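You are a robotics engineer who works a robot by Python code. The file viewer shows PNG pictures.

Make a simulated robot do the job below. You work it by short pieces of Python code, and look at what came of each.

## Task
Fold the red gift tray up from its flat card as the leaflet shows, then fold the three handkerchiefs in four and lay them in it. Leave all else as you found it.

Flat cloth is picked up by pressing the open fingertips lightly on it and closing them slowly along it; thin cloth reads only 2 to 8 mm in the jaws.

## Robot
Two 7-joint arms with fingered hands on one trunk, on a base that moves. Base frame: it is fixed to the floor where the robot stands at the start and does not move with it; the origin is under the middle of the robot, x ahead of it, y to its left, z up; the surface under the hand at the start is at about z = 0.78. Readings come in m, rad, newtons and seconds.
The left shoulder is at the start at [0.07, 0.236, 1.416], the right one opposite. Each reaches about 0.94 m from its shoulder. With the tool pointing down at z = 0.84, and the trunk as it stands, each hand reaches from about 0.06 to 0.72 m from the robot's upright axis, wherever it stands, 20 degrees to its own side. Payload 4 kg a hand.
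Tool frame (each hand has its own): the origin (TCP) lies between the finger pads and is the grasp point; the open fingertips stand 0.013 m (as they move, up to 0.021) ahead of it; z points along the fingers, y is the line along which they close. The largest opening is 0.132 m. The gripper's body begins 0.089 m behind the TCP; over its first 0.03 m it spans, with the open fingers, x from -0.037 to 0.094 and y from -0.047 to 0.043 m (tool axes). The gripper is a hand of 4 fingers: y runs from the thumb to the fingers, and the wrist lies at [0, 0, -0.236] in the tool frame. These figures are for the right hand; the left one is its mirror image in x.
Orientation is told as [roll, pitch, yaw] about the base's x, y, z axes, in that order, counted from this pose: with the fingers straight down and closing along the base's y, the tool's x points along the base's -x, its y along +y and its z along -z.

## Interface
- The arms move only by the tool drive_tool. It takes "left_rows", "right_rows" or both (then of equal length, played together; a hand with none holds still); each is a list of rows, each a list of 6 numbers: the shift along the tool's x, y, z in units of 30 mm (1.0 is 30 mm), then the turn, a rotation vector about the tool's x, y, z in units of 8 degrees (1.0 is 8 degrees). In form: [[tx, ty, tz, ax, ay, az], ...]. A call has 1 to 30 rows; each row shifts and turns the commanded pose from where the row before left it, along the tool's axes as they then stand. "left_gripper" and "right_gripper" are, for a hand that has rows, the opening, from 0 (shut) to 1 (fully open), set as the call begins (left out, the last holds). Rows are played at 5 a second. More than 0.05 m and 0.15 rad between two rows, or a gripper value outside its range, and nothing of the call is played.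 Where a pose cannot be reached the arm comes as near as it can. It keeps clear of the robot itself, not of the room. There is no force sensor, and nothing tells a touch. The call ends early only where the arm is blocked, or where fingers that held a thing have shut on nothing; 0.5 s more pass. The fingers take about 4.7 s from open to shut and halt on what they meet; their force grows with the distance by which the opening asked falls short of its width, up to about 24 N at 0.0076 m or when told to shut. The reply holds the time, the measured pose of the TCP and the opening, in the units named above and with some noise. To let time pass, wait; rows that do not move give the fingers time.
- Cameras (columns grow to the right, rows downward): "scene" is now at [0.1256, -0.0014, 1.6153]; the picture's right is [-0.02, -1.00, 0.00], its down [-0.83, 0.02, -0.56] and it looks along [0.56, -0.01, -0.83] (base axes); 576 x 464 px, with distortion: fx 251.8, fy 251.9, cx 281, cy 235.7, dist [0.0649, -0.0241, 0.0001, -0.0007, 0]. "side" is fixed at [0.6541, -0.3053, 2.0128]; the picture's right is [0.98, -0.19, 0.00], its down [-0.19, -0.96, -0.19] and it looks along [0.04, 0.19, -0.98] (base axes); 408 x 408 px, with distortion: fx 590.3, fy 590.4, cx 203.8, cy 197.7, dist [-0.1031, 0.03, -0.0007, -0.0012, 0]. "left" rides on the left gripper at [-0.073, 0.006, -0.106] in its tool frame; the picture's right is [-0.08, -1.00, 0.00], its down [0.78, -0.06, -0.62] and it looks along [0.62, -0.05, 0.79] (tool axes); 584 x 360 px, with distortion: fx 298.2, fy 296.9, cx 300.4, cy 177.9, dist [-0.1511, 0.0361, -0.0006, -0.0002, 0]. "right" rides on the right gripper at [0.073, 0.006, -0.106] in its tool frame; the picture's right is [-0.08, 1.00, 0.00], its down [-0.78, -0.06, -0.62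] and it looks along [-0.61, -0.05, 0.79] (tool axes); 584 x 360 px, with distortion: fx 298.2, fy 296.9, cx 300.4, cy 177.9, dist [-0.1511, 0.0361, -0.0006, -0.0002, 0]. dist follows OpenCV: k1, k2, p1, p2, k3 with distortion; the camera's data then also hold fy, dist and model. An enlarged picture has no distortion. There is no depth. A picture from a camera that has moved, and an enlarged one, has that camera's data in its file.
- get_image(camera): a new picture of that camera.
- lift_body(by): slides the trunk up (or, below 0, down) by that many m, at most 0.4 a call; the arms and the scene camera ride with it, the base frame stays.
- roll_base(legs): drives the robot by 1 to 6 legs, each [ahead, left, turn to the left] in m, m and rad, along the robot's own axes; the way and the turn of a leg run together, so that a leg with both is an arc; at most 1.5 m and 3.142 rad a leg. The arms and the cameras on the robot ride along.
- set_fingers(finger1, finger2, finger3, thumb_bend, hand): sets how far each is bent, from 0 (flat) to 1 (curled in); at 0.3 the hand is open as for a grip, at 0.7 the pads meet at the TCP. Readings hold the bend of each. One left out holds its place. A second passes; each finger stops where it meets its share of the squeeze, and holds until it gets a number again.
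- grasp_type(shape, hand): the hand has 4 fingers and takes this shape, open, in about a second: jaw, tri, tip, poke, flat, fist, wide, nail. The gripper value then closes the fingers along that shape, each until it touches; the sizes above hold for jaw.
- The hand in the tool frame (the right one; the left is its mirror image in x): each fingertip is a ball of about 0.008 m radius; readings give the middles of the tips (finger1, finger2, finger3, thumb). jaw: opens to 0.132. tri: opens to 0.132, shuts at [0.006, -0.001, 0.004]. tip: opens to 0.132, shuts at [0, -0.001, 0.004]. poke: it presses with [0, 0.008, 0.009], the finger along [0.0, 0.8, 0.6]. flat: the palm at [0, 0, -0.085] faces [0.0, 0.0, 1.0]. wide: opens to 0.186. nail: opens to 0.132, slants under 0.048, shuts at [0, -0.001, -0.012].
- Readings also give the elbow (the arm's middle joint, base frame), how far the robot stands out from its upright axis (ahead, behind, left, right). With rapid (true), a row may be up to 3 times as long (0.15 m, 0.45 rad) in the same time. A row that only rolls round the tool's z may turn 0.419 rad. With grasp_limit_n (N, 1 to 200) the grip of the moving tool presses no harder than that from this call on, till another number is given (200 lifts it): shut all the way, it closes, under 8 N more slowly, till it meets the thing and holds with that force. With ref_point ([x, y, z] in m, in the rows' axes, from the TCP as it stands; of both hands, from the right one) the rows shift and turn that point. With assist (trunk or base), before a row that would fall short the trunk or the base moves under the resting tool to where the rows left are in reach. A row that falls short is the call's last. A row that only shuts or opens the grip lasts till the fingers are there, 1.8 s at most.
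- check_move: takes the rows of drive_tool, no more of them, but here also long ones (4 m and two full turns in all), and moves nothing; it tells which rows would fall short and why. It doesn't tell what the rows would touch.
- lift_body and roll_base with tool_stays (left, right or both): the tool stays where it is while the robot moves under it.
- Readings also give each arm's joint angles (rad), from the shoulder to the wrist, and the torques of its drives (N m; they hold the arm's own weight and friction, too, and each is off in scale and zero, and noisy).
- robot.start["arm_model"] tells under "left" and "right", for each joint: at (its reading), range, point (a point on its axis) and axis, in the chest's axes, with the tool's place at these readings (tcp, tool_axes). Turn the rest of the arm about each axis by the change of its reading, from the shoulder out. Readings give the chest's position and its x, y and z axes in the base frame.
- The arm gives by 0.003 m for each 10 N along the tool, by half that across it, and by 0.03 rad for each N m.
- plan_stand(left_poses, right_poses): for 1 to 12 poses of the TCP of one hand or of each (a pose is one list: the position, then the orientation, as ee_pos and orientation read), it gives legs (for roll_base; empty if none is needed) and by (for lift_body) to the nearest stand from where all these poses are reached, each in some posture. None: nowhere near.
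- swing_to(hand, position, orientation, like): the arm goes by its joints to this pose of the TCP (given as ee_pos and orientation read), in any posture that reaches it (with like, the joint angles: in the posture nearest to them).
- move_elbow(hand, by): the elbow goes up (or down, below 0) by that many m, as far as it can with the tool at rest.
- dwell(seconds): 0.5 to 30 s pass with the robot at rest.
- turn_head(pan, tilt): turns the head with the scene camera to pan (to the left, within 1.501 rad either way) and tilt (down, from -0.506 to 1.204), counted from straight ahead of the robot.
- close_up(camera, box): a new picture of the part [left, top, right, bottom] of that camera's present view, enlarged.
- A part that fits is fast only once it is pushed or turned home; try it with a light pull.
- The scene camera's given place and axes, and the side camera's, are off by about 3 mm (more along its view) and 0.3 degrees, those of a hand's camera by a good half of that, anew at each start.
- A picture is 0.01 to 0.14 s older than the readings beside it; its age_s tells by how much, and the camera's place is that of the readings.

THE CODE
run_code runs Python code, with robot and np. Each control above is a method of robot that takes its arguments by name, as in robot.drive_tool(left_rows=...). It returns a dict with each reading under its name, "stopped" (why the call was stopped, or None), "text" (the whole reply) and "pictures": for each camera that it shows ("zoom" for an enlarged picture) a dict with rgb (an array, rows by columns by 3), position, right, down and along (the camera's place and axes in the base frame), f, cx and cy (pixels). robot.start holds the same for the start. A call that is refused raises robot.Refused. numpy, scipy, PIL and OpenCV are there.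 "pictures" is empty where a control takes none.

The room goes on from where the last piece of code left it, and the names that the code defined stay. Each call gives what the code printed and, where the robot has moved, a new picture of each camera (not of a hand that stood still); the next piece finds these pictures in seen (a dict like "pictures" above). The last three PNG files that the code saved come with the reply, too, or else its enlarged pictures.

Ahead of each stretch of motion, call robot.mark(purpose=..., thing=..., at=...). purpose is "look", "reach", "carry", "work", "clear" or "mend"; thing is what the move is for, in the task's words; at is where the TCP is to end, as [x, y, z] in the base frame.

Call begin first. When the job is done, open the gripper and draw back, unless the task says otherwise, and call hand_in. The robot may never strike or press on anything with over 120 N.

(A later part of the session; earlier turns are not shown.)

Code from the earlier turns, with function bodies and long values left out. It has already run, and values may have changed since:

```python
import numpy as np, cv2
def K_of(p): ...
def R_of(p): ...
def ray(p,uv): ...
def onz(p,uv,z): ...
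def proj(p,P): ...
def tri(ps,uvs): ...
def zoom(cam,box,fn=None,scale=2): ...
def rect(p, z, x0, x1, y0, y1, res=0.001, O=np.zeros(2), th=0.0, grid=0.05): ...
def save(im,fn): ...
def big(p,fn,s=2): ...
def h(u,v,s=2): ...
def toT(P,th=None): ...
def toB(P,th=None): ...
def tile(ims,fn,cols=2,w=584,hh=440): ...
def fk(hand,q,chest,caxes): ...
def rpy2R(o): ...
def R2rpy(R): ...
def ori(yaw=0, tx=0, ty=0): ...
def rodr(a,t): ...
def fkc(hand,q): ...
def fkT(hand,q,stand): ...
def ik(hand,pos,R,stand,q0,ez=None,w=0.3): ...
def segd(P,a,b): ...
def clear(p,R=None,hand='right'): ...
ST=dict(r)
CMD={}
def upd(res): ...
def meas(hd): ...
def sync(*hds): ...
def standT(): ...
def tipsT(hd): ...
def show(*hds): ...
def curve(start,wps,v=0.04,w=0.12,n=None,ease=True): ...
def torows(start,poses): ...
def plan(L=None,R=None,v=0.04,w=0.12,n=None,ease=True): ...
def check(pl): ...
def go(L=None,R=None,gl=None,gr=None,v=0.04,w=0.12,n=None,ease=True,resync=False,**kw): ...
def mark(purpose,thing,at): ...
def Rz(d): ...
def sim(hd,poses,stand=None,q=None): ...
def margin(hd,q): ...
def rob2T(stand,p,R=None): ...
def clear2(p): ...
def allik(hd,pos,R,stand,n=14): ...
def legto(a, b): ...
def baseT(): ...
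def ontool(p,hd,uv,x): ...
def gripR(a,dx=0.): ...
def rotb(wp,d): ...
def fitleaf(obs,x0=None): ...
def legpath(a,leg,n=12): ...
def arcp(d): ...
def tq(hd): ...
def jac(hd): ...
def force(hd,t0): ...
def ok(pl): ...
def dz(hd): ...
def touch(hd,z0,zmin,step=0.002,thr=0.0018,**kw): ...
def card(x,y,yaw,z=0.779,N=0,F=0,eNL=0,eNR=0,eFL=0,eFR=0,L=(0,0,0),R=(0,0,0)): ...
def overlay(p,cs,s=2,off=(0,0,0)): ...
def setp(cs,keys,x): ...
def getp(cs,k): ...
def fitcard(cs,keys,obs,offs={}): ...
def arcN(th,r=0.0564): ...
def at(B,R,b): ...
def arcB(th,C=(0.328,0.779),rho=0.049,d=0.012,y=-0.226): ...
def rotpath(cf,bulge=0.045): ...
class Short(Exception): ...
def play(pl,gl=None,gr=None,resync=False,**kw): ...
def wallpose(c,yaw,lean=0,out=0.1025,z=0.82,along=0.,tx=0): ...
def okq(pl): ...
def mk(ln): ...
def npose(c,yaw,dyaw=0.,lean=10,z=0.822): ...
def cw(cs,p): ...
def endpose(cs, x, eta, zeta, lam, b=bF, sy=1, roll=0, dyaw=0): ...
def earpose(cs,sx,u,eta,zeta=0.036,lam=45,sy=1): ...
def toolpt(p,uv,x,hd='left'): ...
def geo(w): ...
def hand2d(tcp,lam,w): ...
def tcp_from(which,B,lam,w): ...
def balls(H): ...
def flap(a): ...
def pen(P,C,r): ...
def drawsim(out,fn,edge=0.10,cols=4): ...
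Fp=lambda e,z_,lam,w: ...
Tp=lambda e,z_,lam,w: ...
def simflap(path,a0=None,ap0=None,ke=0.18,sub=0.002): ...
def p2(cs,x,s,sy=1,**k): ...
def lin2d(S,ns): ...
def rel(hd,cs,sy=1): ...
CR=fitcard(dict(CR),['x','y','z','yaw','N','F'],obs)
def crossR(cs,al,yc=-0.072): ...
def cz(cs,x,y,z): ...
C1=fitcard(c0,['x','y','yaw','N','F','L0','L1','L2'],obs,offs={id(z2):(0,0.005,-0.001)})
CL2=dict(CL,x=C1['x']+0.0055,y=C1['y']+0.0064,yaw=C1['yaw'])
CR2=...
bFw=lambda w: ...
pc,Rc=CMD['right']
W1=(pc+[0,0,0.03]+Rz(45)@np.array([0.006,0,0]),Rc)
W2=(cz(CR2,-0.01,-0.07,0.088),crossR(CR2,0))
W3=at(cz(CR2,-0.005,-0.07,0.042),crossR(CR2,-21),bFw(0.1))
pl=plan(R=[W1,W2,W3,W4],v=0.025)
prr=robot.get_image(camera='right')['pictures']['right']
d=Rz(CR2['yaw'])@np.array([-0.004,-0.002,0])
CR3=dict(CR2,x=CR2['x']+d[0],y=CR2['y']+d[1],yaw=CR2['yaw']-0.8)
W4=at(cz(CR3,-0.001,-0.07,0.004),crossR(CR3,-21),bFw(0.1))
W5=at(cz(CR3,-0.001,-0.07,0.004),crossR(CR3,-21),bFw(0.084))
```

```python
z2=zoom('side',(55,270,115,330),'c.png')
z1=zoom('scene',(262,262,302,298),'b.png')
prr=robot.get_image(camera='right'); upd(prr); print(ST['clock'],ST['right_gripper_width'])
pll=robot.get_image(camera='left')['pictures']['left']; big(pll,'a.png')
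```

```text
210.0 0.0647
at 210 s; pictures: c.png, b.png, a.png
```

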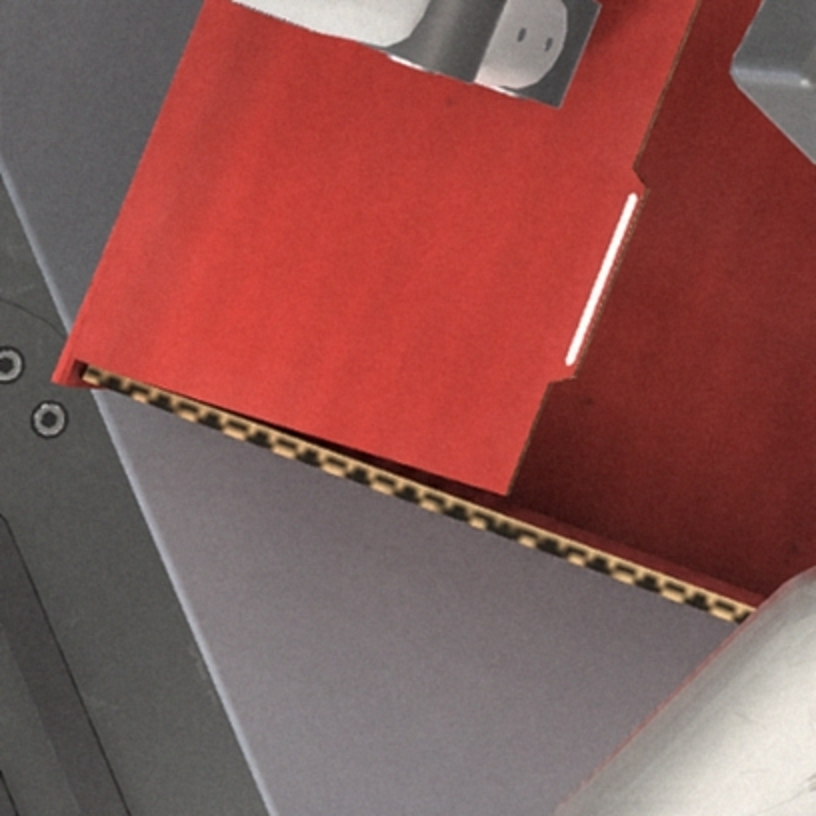

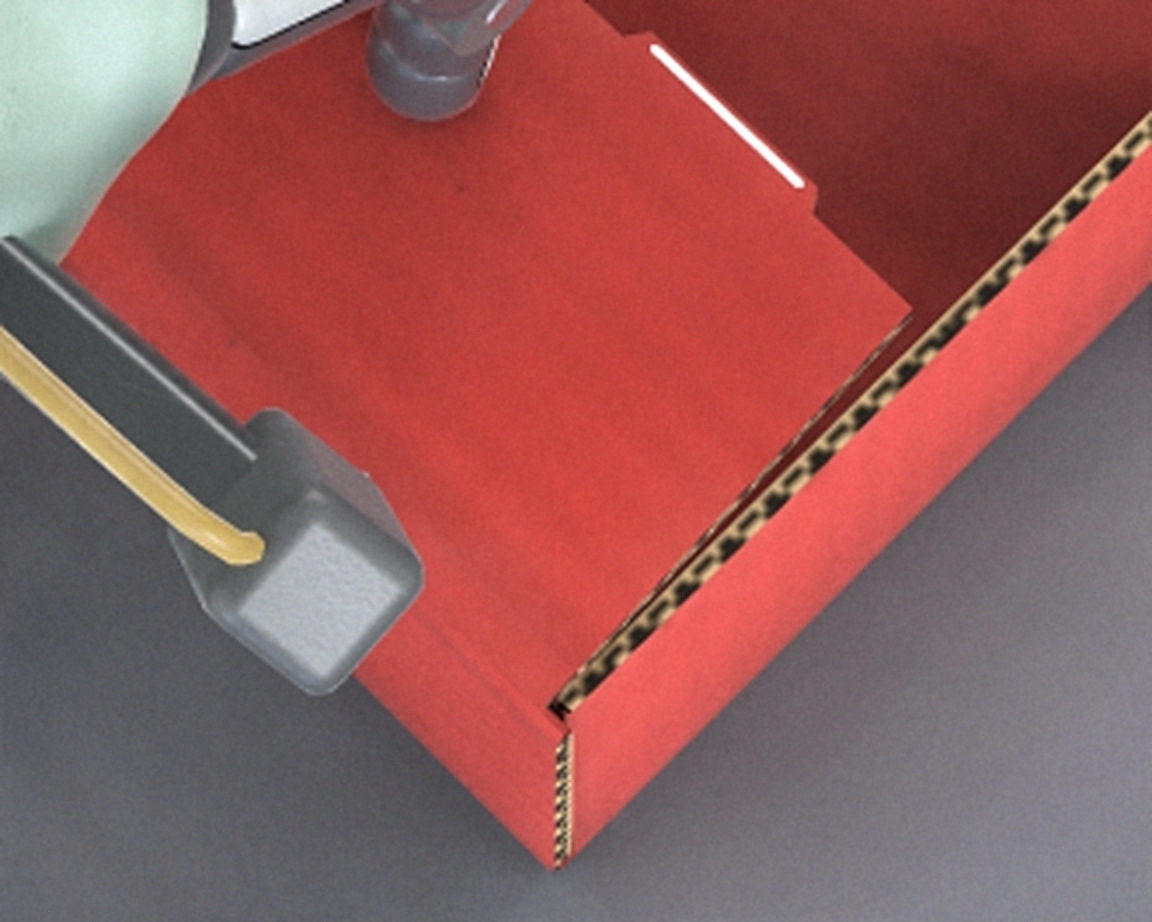

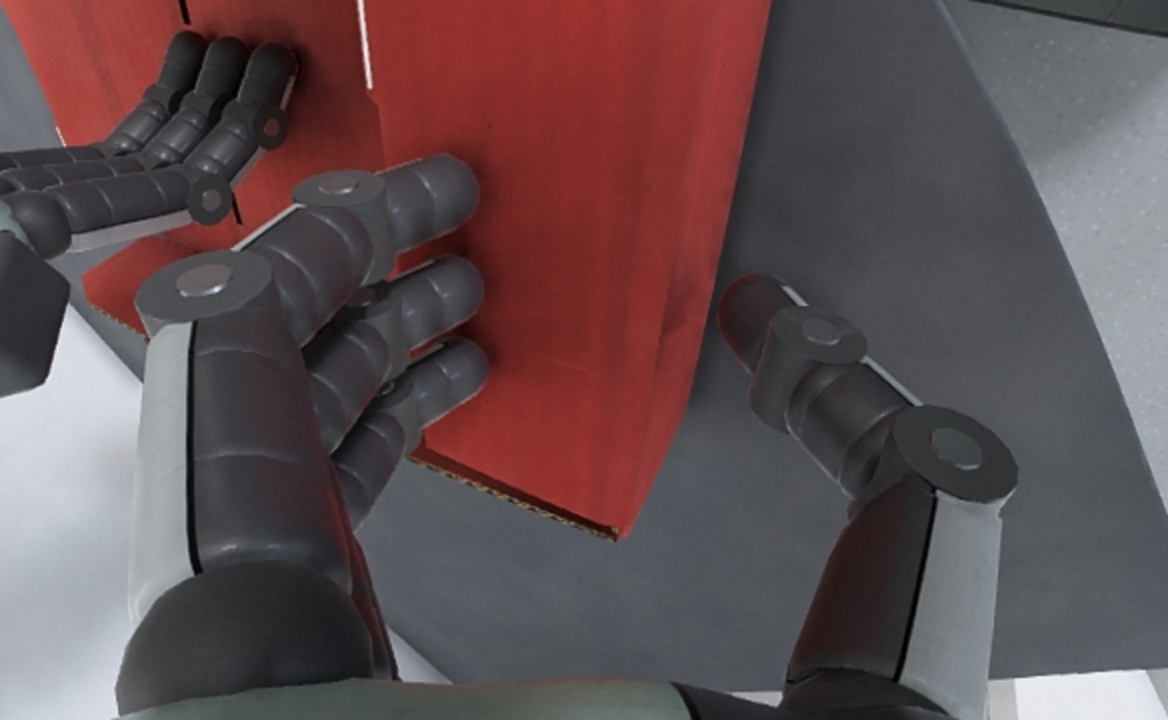

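```python
z3=zoom('side',(50,195,270,365),'c.png')
obs=[(z1,'Lo',3,h(569,733)),(z1,'Lo',0,h(558,870)),(z1,'Li',3,h(911,314))]
print(z3['rgb'].shape)
```

```text
(408, 408, 3)
at 210 s; pictures: c.png
```

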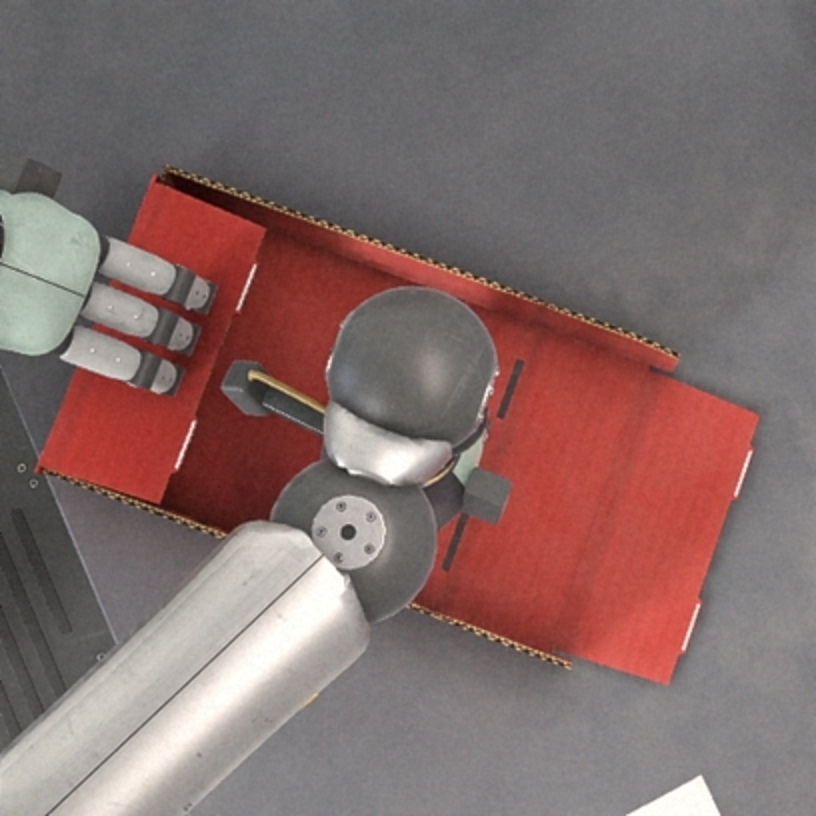

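```python
obs=[(z1,'Lo',3,h(569,733)),(z1,'Lo',0,h(559,866)),(z1,'Li',3,h(911,314)),
     (z3,'Lo',2,h(154,177)),(z3,'Lo',3,h(36,470)),(z3,'Li',2,h(265,229)),(z3,'Li',3,h(162,502)),(z3,'F',2,h(165,168)),
     (z3,'slotFR',1,h(516,360)),(z3,'slotFR',3,h(505,417)),(z3,'slotNR',1,h(443,568)),(z3,'Ri',2,h(758,413)),(z3,'Ri',3,h(668,684))]
C1=fitcard(dict(C1,N=90,L=[89,60,40],eNL=90,eFL=90),['x','y','yaw','F','L0','L1','L2'],obs,offs={id(z3):(0,0.005,-0.001)})
CL2=dict(C1,x=C1['x']+0.0055,y=C1['y']+0.0064,z=0.779)
save(overlay(pll,CL2),'a.png'); print(rel('left',CL2))
```

```text
{'x': np.float64(0.4511), 'y': np.float64(-0.3355), 'yaw': np.float64(45.1636), 'z': np.float64(0.7727), 'N': np.int64(90), 'F': np.float64(84.9404), 'L': array([88.5794, 81.5565, 14.184 ]), 'eNL': np.int64(90), 'eFL': np.int64(90)} res mm [-0.7  0.3  1.5 -1.1 -0.2  0.1  0.6 -1.4  0.2  1.5  0.8 -0.1 -0.8  0.6 -0.3 -0.1  0.4 -0.9 -1.2  1.  -0.8 -0.4  0.3  0.4 -0.1 -0.7]
[[-0.0189 -0.0425  0.0747]
 [ 0.004  -0.0435  0.0747]
 [ 0.0276 -0.0435  0.0745]
 [ 0.0044  0.0219  0.0496]]
at 210 s; pictures: a.png
```

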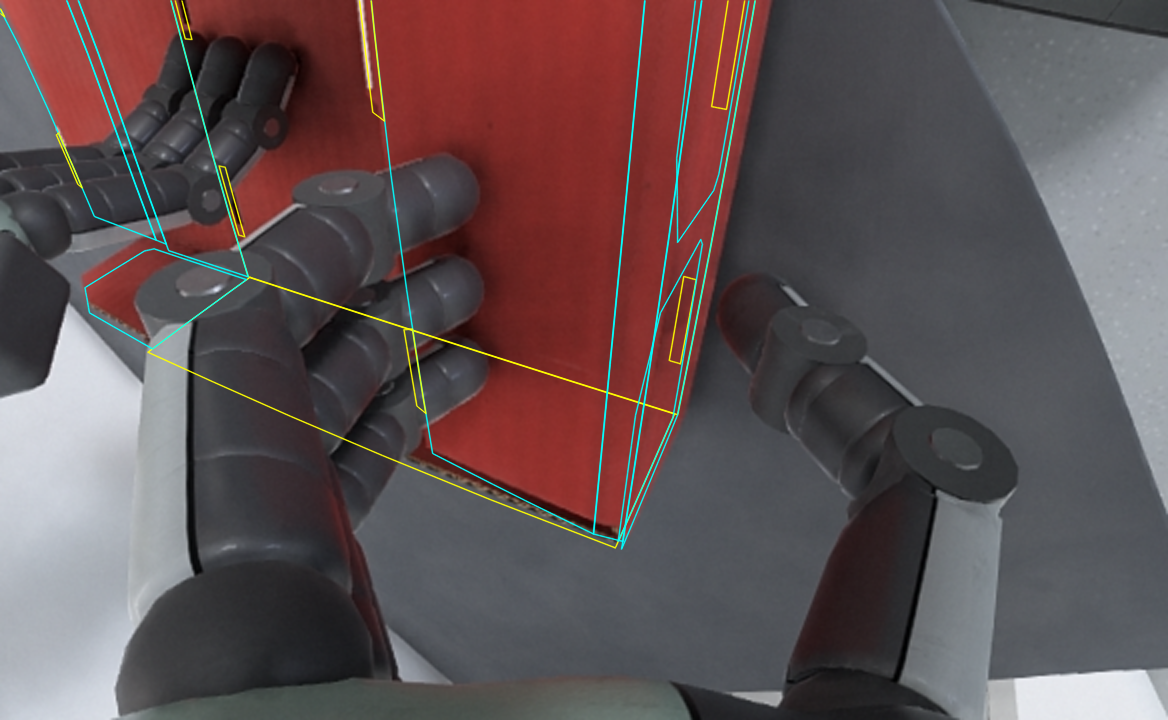

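```python
S=[Tp(0.0210,0.0493,22,0.0525),Tp(0.0125,0.044,10,0.04)]
pl={'left':[p2(CL2,0.003,s) for s in lin2d(S,[4])]}
mark('work','red gift tray inner wall',pl['left'][-1][0])
play(pl,gl=0.04/0.132)
show(); print(rel('left',CL2))
z2=zoom('side',(50,195,160,335),'c.png'); z1=zoom('scene',(235,205,340,305),'b.png')
```

```text
t 211.3 stopped None stand [-0.005 -0.315  1.417 -0.001]
left T [ 0.3907 -0.2582  0.8326] d [0.5 0.6 0.7] dR [-0.1  0.1 -0.2] z [ 0.12 -0.12 -0.98] y [ 0.7  -0.7   0.17] w 0.0386 jaw
   q [ 0.8   0.5  -1.49  1.73 -1.1  -0.74  1.74] tq [ 9.83 -0.67  8.72  5.02  0.75  0.07 -0.14] elb [0.29 0.06 1.2 ]
right T [ 0.4614 -0.4234  0.8053] d [ 2.5 -0.6  2.3] dR [ 0.5 -0.7 -0.3] z [-0.25 -0.24 -0.94] y [ 0.69  0.64 -0.34] w 0.0664 jaw
   q [ 0.34 -0.08 -0.33  1.12 -0.46 -1.8   0.06] tq [10.78 -5.74 -0.03  5.66 -0.08  0.35 -0.03] elb [ 0.2  -0.51  1.1 ]
[[-0.0189 -0.0422  0.0531]
 [ 0.0034 -0.0414  0.0533]
 [ 0.0268 -0.0416  0.0527]
 [ 0.0036  0.0127  0.0454]]
at 211 s; pictures: scene, left, side, c.png, b.png
```

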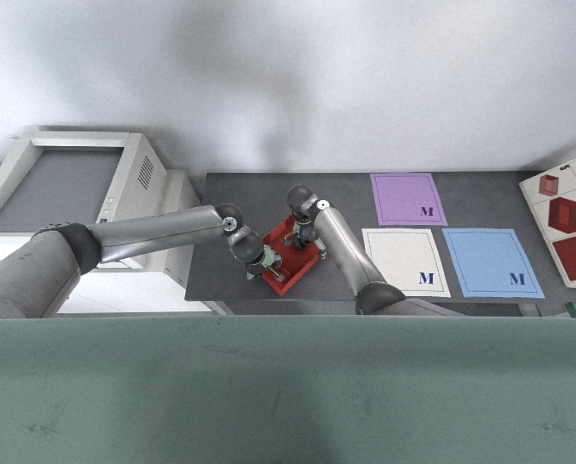

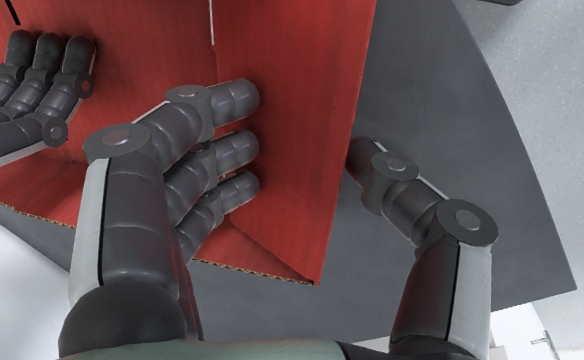

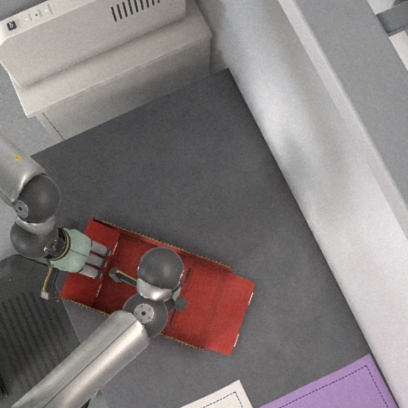

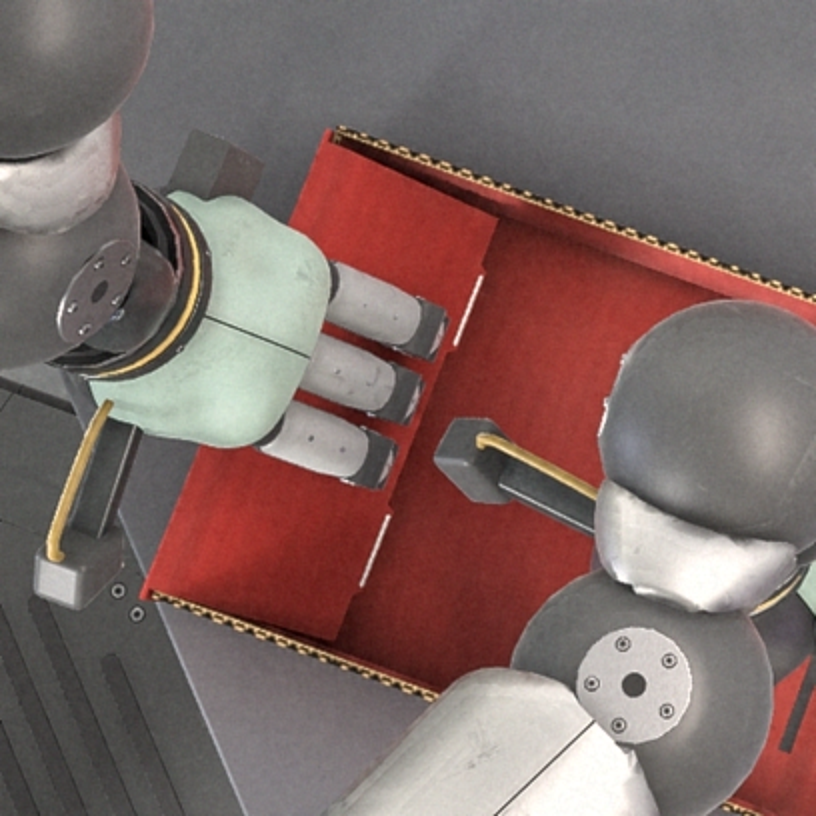

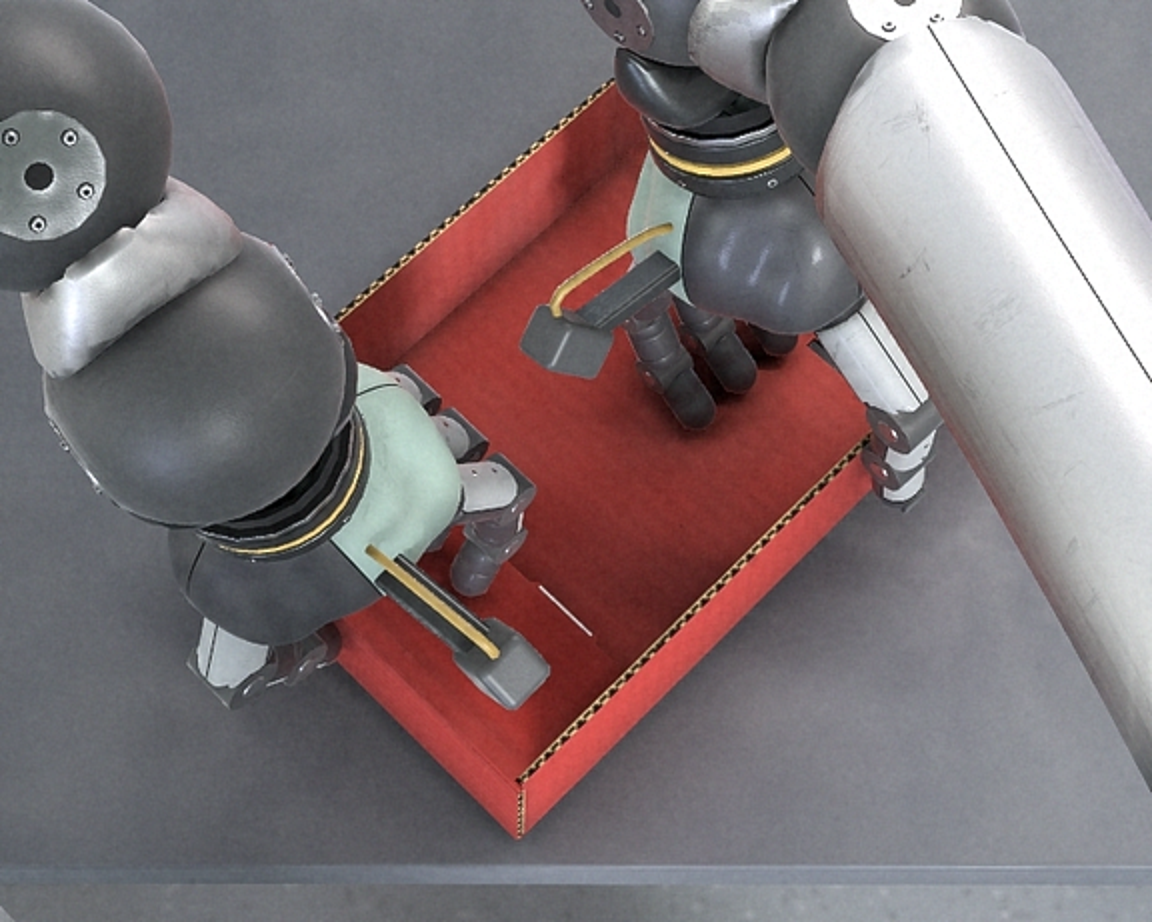

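```python
S=[Tp(0.0125,0.044,10,0.039),Tp(0.011,0.037,2,0.026),Tp(0.011,0.029,0,0.012)]
pl={'left':[p2(CL2,0.003,s) for s in lin2d(S,[3,3])]}
play(pl,gl=0,grasp_limit_n=15)
upd(robot.dwell(seconds=0.5))
show(); print(rel('left',CL2))
z2=zoom('side',(50,195,160,335),'c.png'); z1=zoom('scene',(235,205,340,305),'b.png')
```

```text
t 213.6 stopped None stand [-0.004 -0.315  1.417 -0.001]
left T [ 0.384  -0.2511  0.8118] d [ 2.3 -0.8  0.5] dR [-0.3 -0.1 -0.1] z [ 0. -0. -1.] y [ 0.71 -0.71  0.  ] w 0.0264 jaw
   q [ 0.82  0.38 -1.5   1.55 -1.28 -0.68  1.82] tq [ 9.23  0.45  7.08  6.08 -0.46  0.29 -0.2 ] elb [0.31 0.02 1.19]
right T [ 0.4614 -0.4228  0.8057] d [2.4 0.1 2.7] dR [ 0.5 -0.7 -0.2] z [-0.25 -0.24 -0.94] y [ 0.69  0.64 -0.34] w 0.0664 jaw
   q [ 0.33 -0.08 -0.33  1.12 -0.46 -1.8   0.06] tq [11.36 -4.08 -0.07  5.31  0.09  0.24  0.05] elb [ 0.2  -0.51  1.1 ]
[[-0.0187 -0.0281  0.0281]
 [ 0.0048 -0.0263  0.0281]
 [ 0.0276 -0.0261  0.0286]
 [ 0.0037  0.014   0.0297]]
at 214 s; pictures: scene, left, side, c.png, b.png
```

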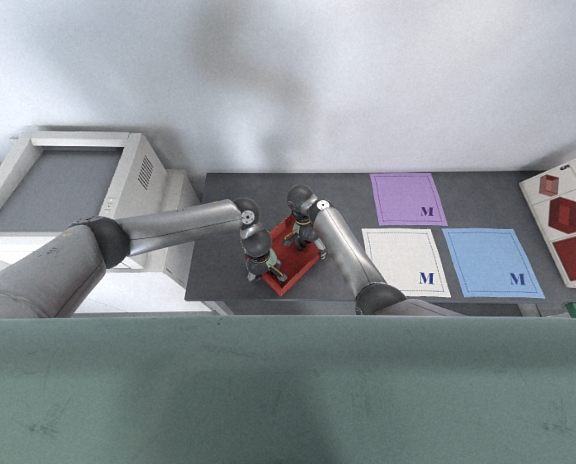

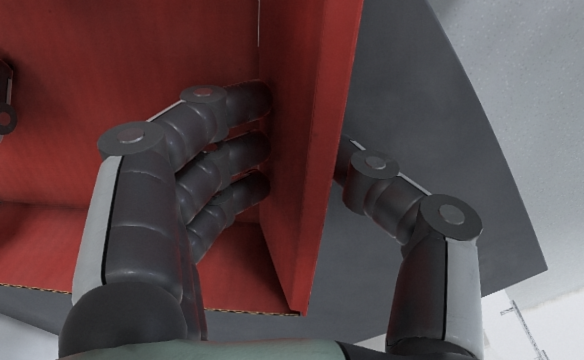

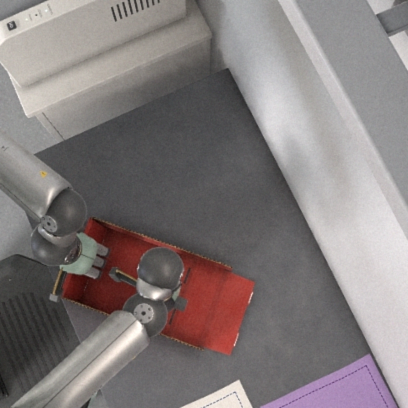

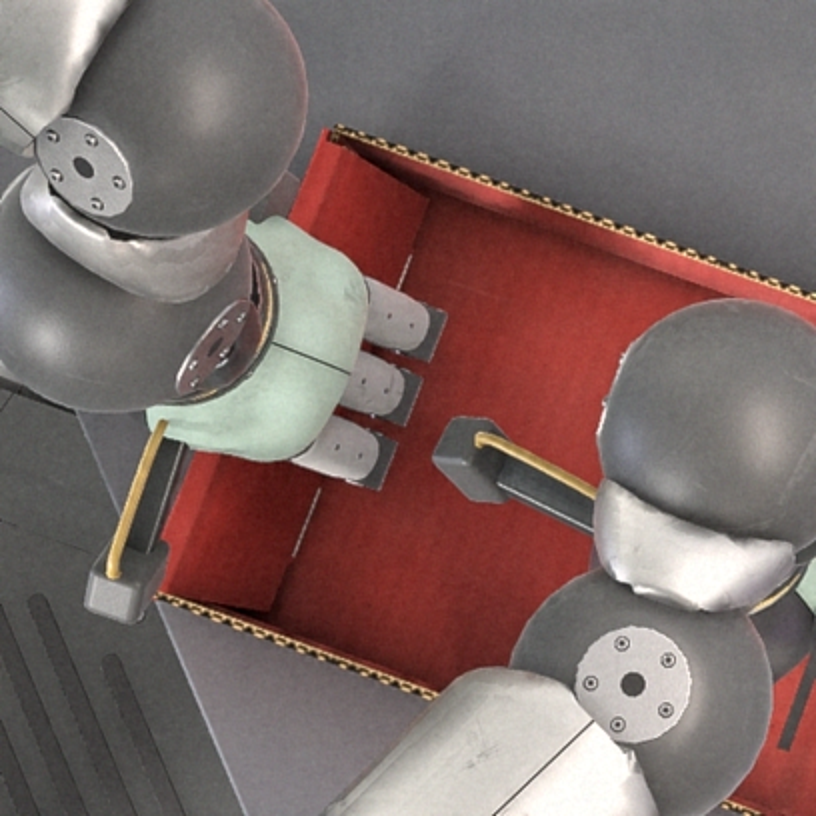

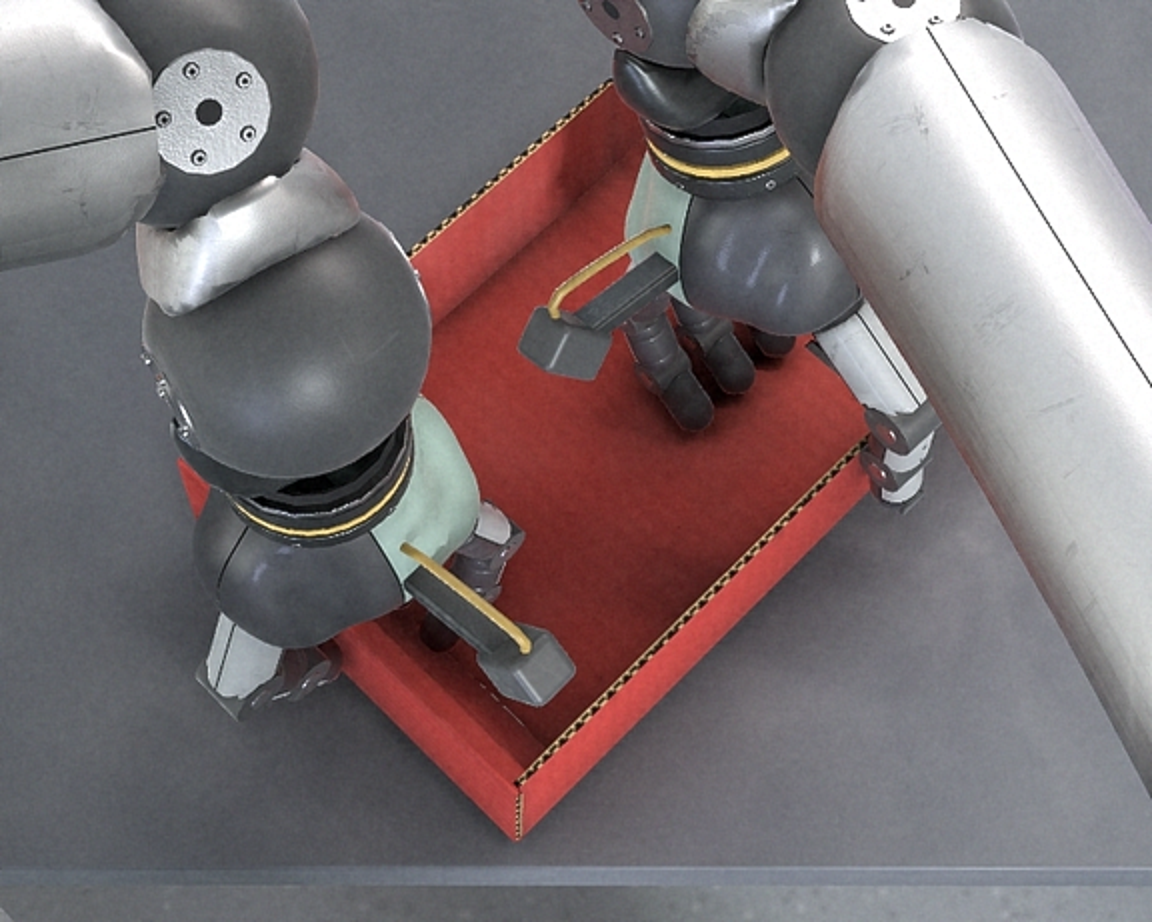

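```python
pL,RL=CMD['left']; ey=Rz(CL2['yaw'])@np.array([0,1.,0])
go(L=[(pL+[0,0,0.0025]+ey*0.001,RL)],n=5,gl=0,grasp_limit_n=200)
show(); print(rel('left',CL2))
z2=zoom('side',(50,195,160,335),'c.png')
zl=zoom('left',(200,0,400,330),'a.png')
```

```text
t 215.4 stopped None stand [-0.004 -0.315  1.417 -0.001]
left T [ 0.3828 -0.2503  0.8125] d [ 1.9 -0.7 -1.3] dR [-0.3 -0.1 -0.1] z [ 0. -0. -1.] y [ 0.71 -0.71  0.  ] w 0.0197 jaw
   q [ 0.82  0.38 -1.5   1.55 -1.29 -0.68  1.82] tq [11.03 -1.29  9.22  7.45 -0.13  0.27 -0.14] elb [0.31 0.02 1.19]
right T [ 0.4614 -0.4228  0.8058] d [2.4 0.1 2.8] dR [ 0.6 -0.7 -0.2] z [-0.25 -0.23 -0.94] y [ 0.69  0.64 -0.34] w 0.0664 jaw
   q [ 0.33 -0.08 -0.33  1.12 -0.46 -1.8   0.06] tq [11.47 -3.81 -0.18  5.07  0.11  0.36  0.06] elb [ 0.2  -0.51  1.1 ]
[[-0.0196 -0.0221  0.0287]
 [ 0.0039 -0.0218  0.0285]
 [ 0.0265 -0.0222  0.0279]
 [ 0.0039  0.0125  0.0308]]
at 215 s; pictures: scene, left, side, c.png, a.png
```

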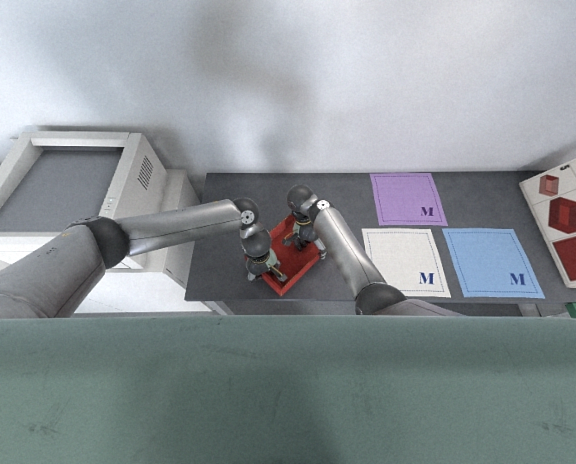

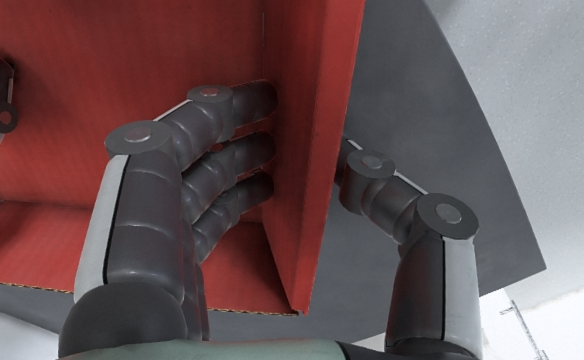

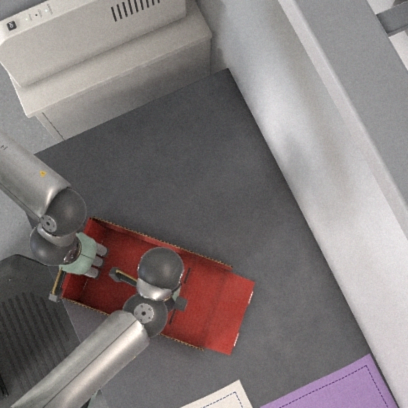

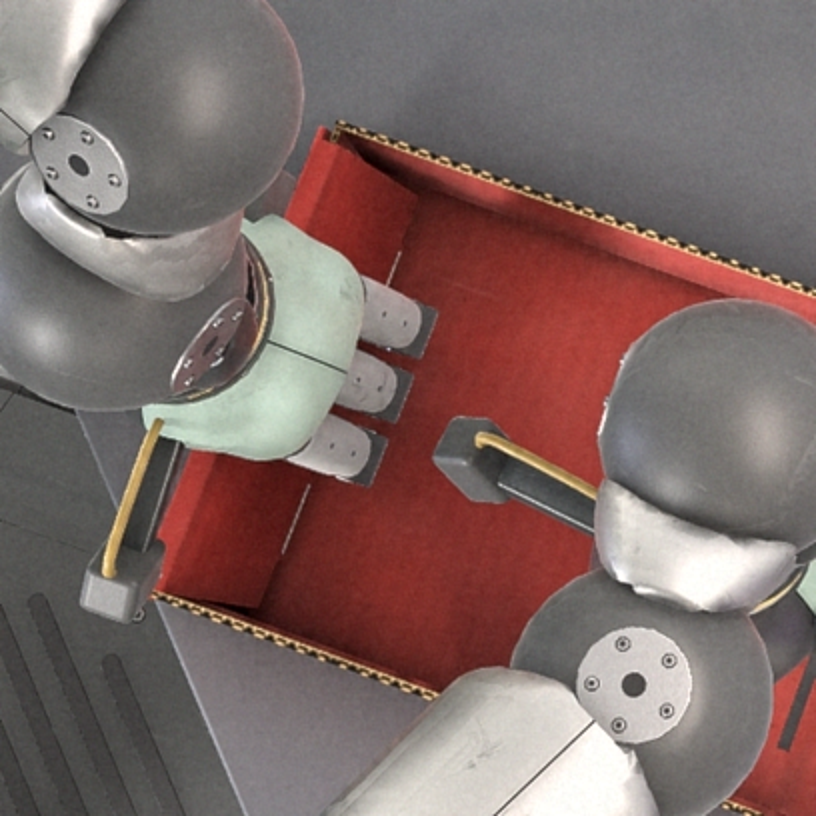

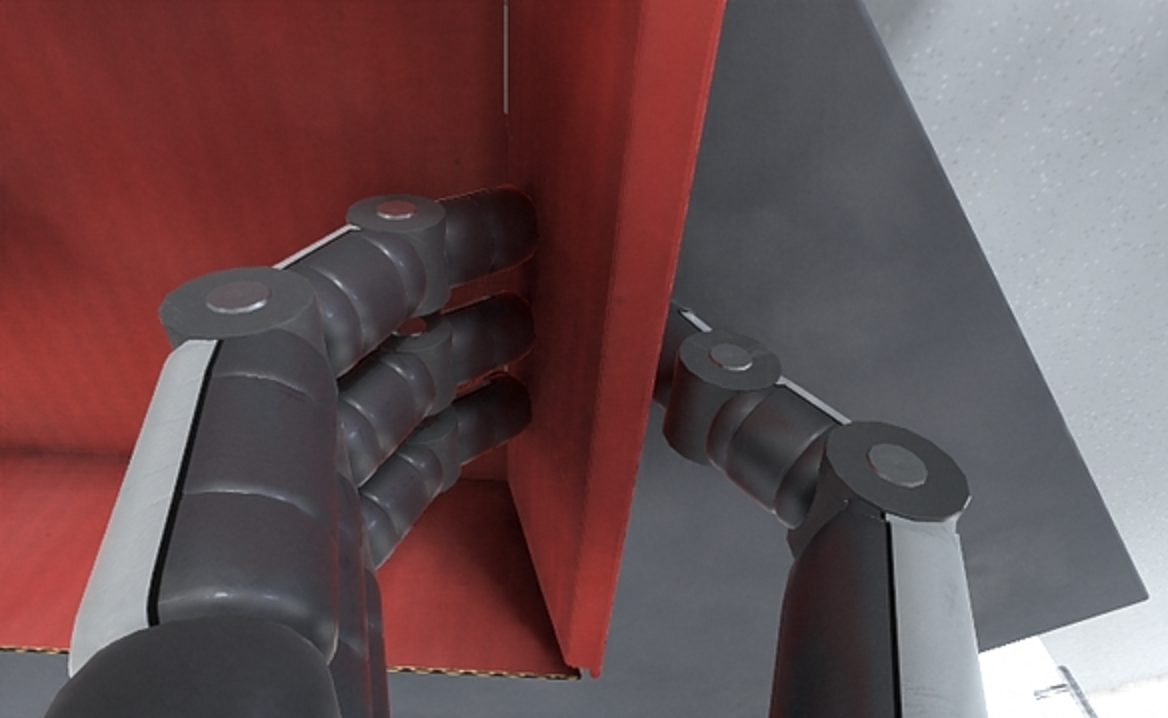

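```python
r=upd(robot.dwell(seconds=1.0)); print(r['text'][:1500])
show('left'); print(rel('left',CL2))
z2=zoom('side',(60,205,130,275),'c.png'); z3=zoom('side',(55,255,125,325),'b.png')
zl=zoom('left',(200,0,400,330),'a.png')
```

```text
clock: 216.4
left_ee_pos: [0.4324, -0.1478, 0.8123]
left_orientation: [0.007, -0.002, -2.105]
left_gripper_width: 0.0203
left_shape: jaw
left_bend: [0.65, 0.65, 0.65, 0.65]
left_fingertips: [[-0.0228, 0.0169, 0.005], [-0.0003, 0.0165, 0.0048], [0.023, 0.0169, 0.0043], [0.0, -0.016, 0.0021]]
left_joint angles: [0.817, 0.384, -1.497, 1.555, -1.285, -0.686, 1.824]
left_joint torques: [11.21, -0.7, 9.37, 7.13, -0.2, 0.24, -0.13]
left_elbow: [0.292, 0.0971, 1.1899]
right_ee_pos: [0.5515, -0.2957, 0.8058]
right_orientation: [-0.351, 0.0, -0.574]
right_gripper_width: 0.0664
right_shape: jaw
right_bend: [0.52, 0.52, 0.51, 0.48]
right_fingertips: [[0.023, 0.0375, 0.0057], [-0.0006, 0.0384, 0.0047], [-0.023, 0.0382, 0.0046], [0.0, -0.046, 0.004]]
right_joint angles: [0.333, -0.079, -0.328, 1.121, -0.464, -1.805, 0.056]
right_joint torques: [11.38, -4.32, -0.09, 5.04, 0.08, 0.34, 0.06]
right_elbow: [0.3252, -0.447, 1.1002]
trunk travel left (down, up): [-0.896, 0.044]
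robot x, y, heading: [0.0699, -0.3146, 0.249]
stands out: [0.59, 0.29, 0.4, 0.3]
chest position: [0.0741, -0.3064, 1.4166]
chest axes: [[0.9685, 0.2491, -0.0024], [-0.2491, 0.9685, -0.0004], [0.0023, 0.001, 1.0]]
head pan, tilt: [0.0, 1.098]
t 216.4 stopped None stand [-0.004 -0.315  1.417 -0.001]
left T [ 0.3825 -0.25    0.8123] d [ 1.5 -0.4 -1.5] dR [-0.4 -0.2 -0.1] z [ 0.   -0.01 -1.  ] y [ 0.71 -0.71  0.01] w 0.0203 jaw
   q [ 0.82  0.38 -1.5   1.56 -1.28 -0.69  1.82] tq [11.21 -0.7   9.37  7.13 -0.2   0.24 -0.13] elb [0.31 0.02 1.19]
[[-0.019  -0.0206  0.0285]
 [ 0.0035 -0.0202  0.0286]
 [ 0.0268 -0.0206  0.0291]
 [ 0.0038  0.0123  0.0311]]
at 216 s; pictures: scene, side, c.png, b.png, a.png
```

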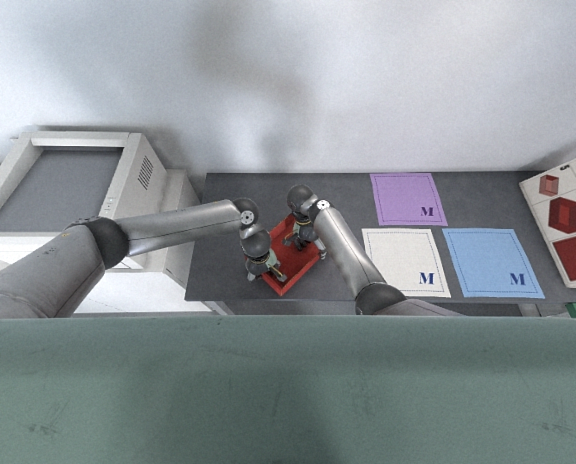

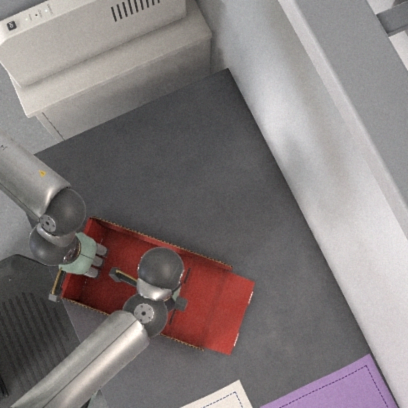

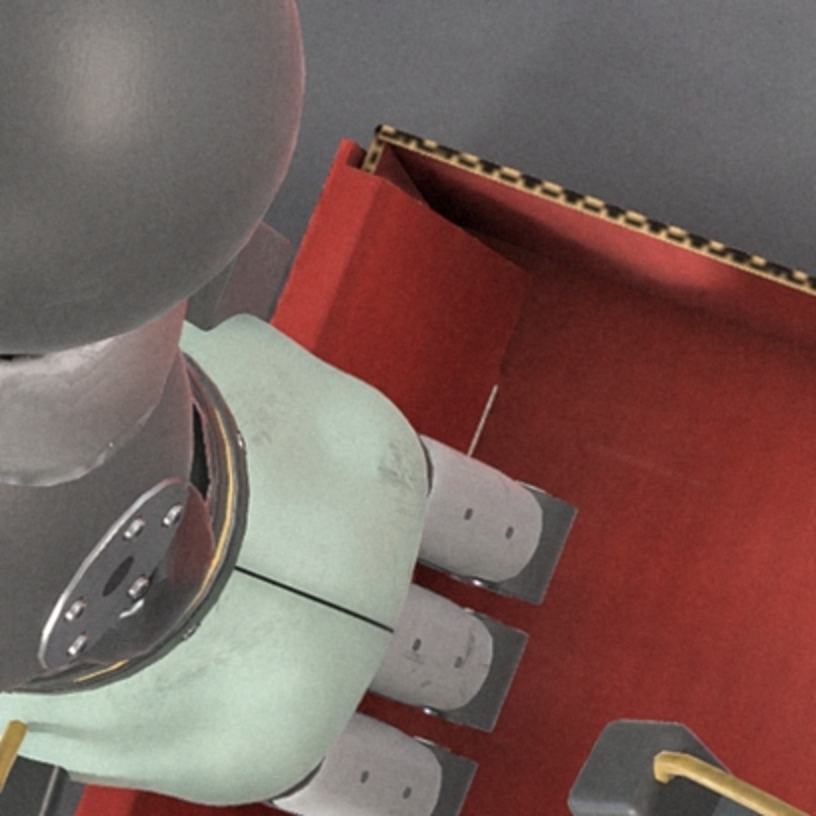

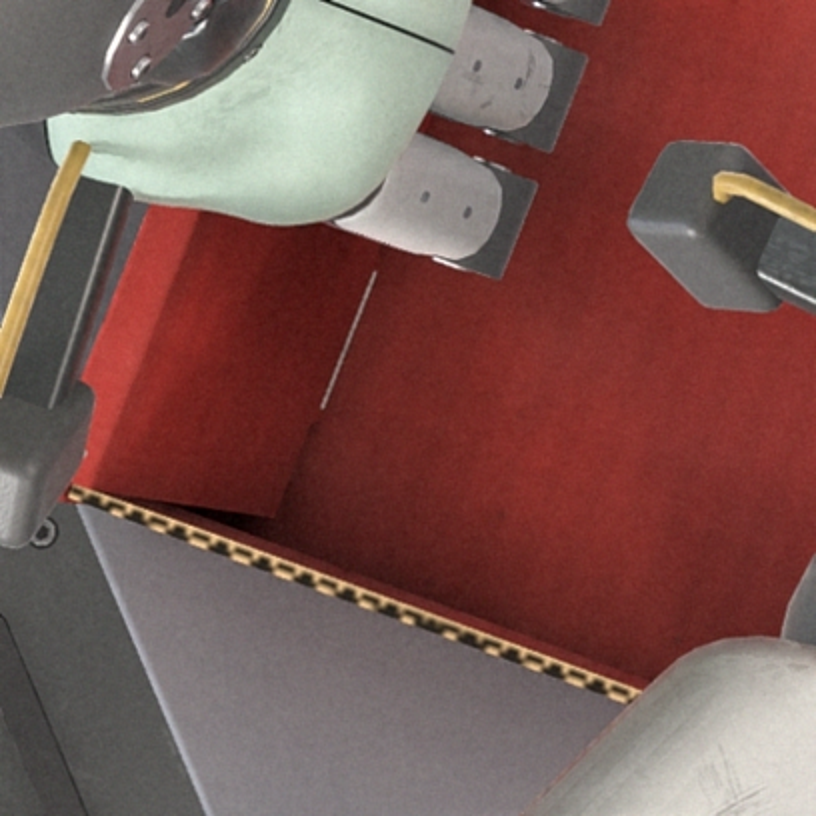

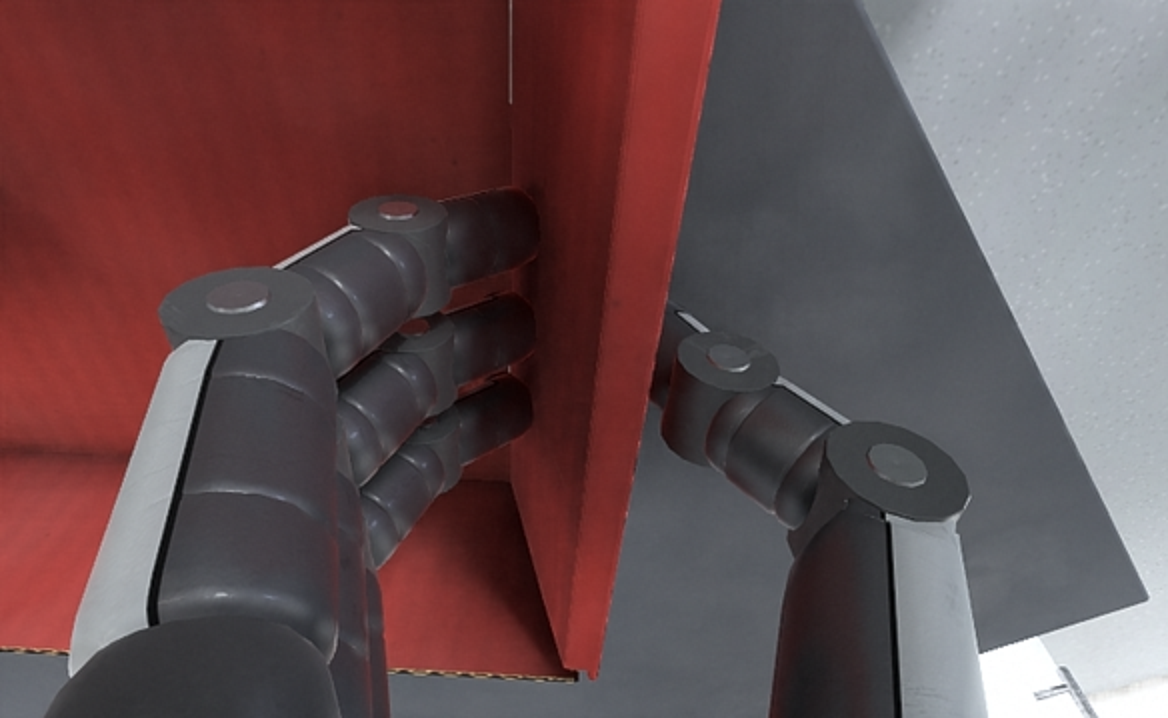

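```python
pL,RL=CMD['left']; bt=np.array([0,-0.016,0.002]); Tb=pL+RL@bt
R5=p2(CL2,0,((0,0),6,0))[1]
go(L=[at(Tb-ey*0.001+[0,0,-0.001],R5,bt)],n=5,gl=0)
show('left'); print(rel('left',CL2))
z3=zoom('side',(50,205,140,325),'b.png')
zl=zoom('left',(200,0,400,330),'a.png')
```

```text
t 217.6 stopped None stand [-0.004 -0.314  1.416 -0.001]
left T [ 0.382  -0.2487  0.8132] d [ 0.6  1.4 -1.2] dR [ 0.3 -0.  -0.1] z [ 0.07 -0.07 -0.99] y [ 0.7 -0.7  0.1] w 0.0206 jaw
   q [ 0.8   0.46 -1.52  1.66 -1.14 -0.73  1.76] tq [12.02 -2.54 11.88  9.03  1.53  0.29 -0.06] elb [0.3  0.05 1.19]
[[-0.0192 -0.0175  0.0316]
 [ 0.0047 -0.0181  0.0314]
 [ 0.0276 -0.0178  0.032 ]
 [ 0.0043  0.0105  0.0319]]
at 218 s; pictures: scene, left, side, b.png, a.png
```

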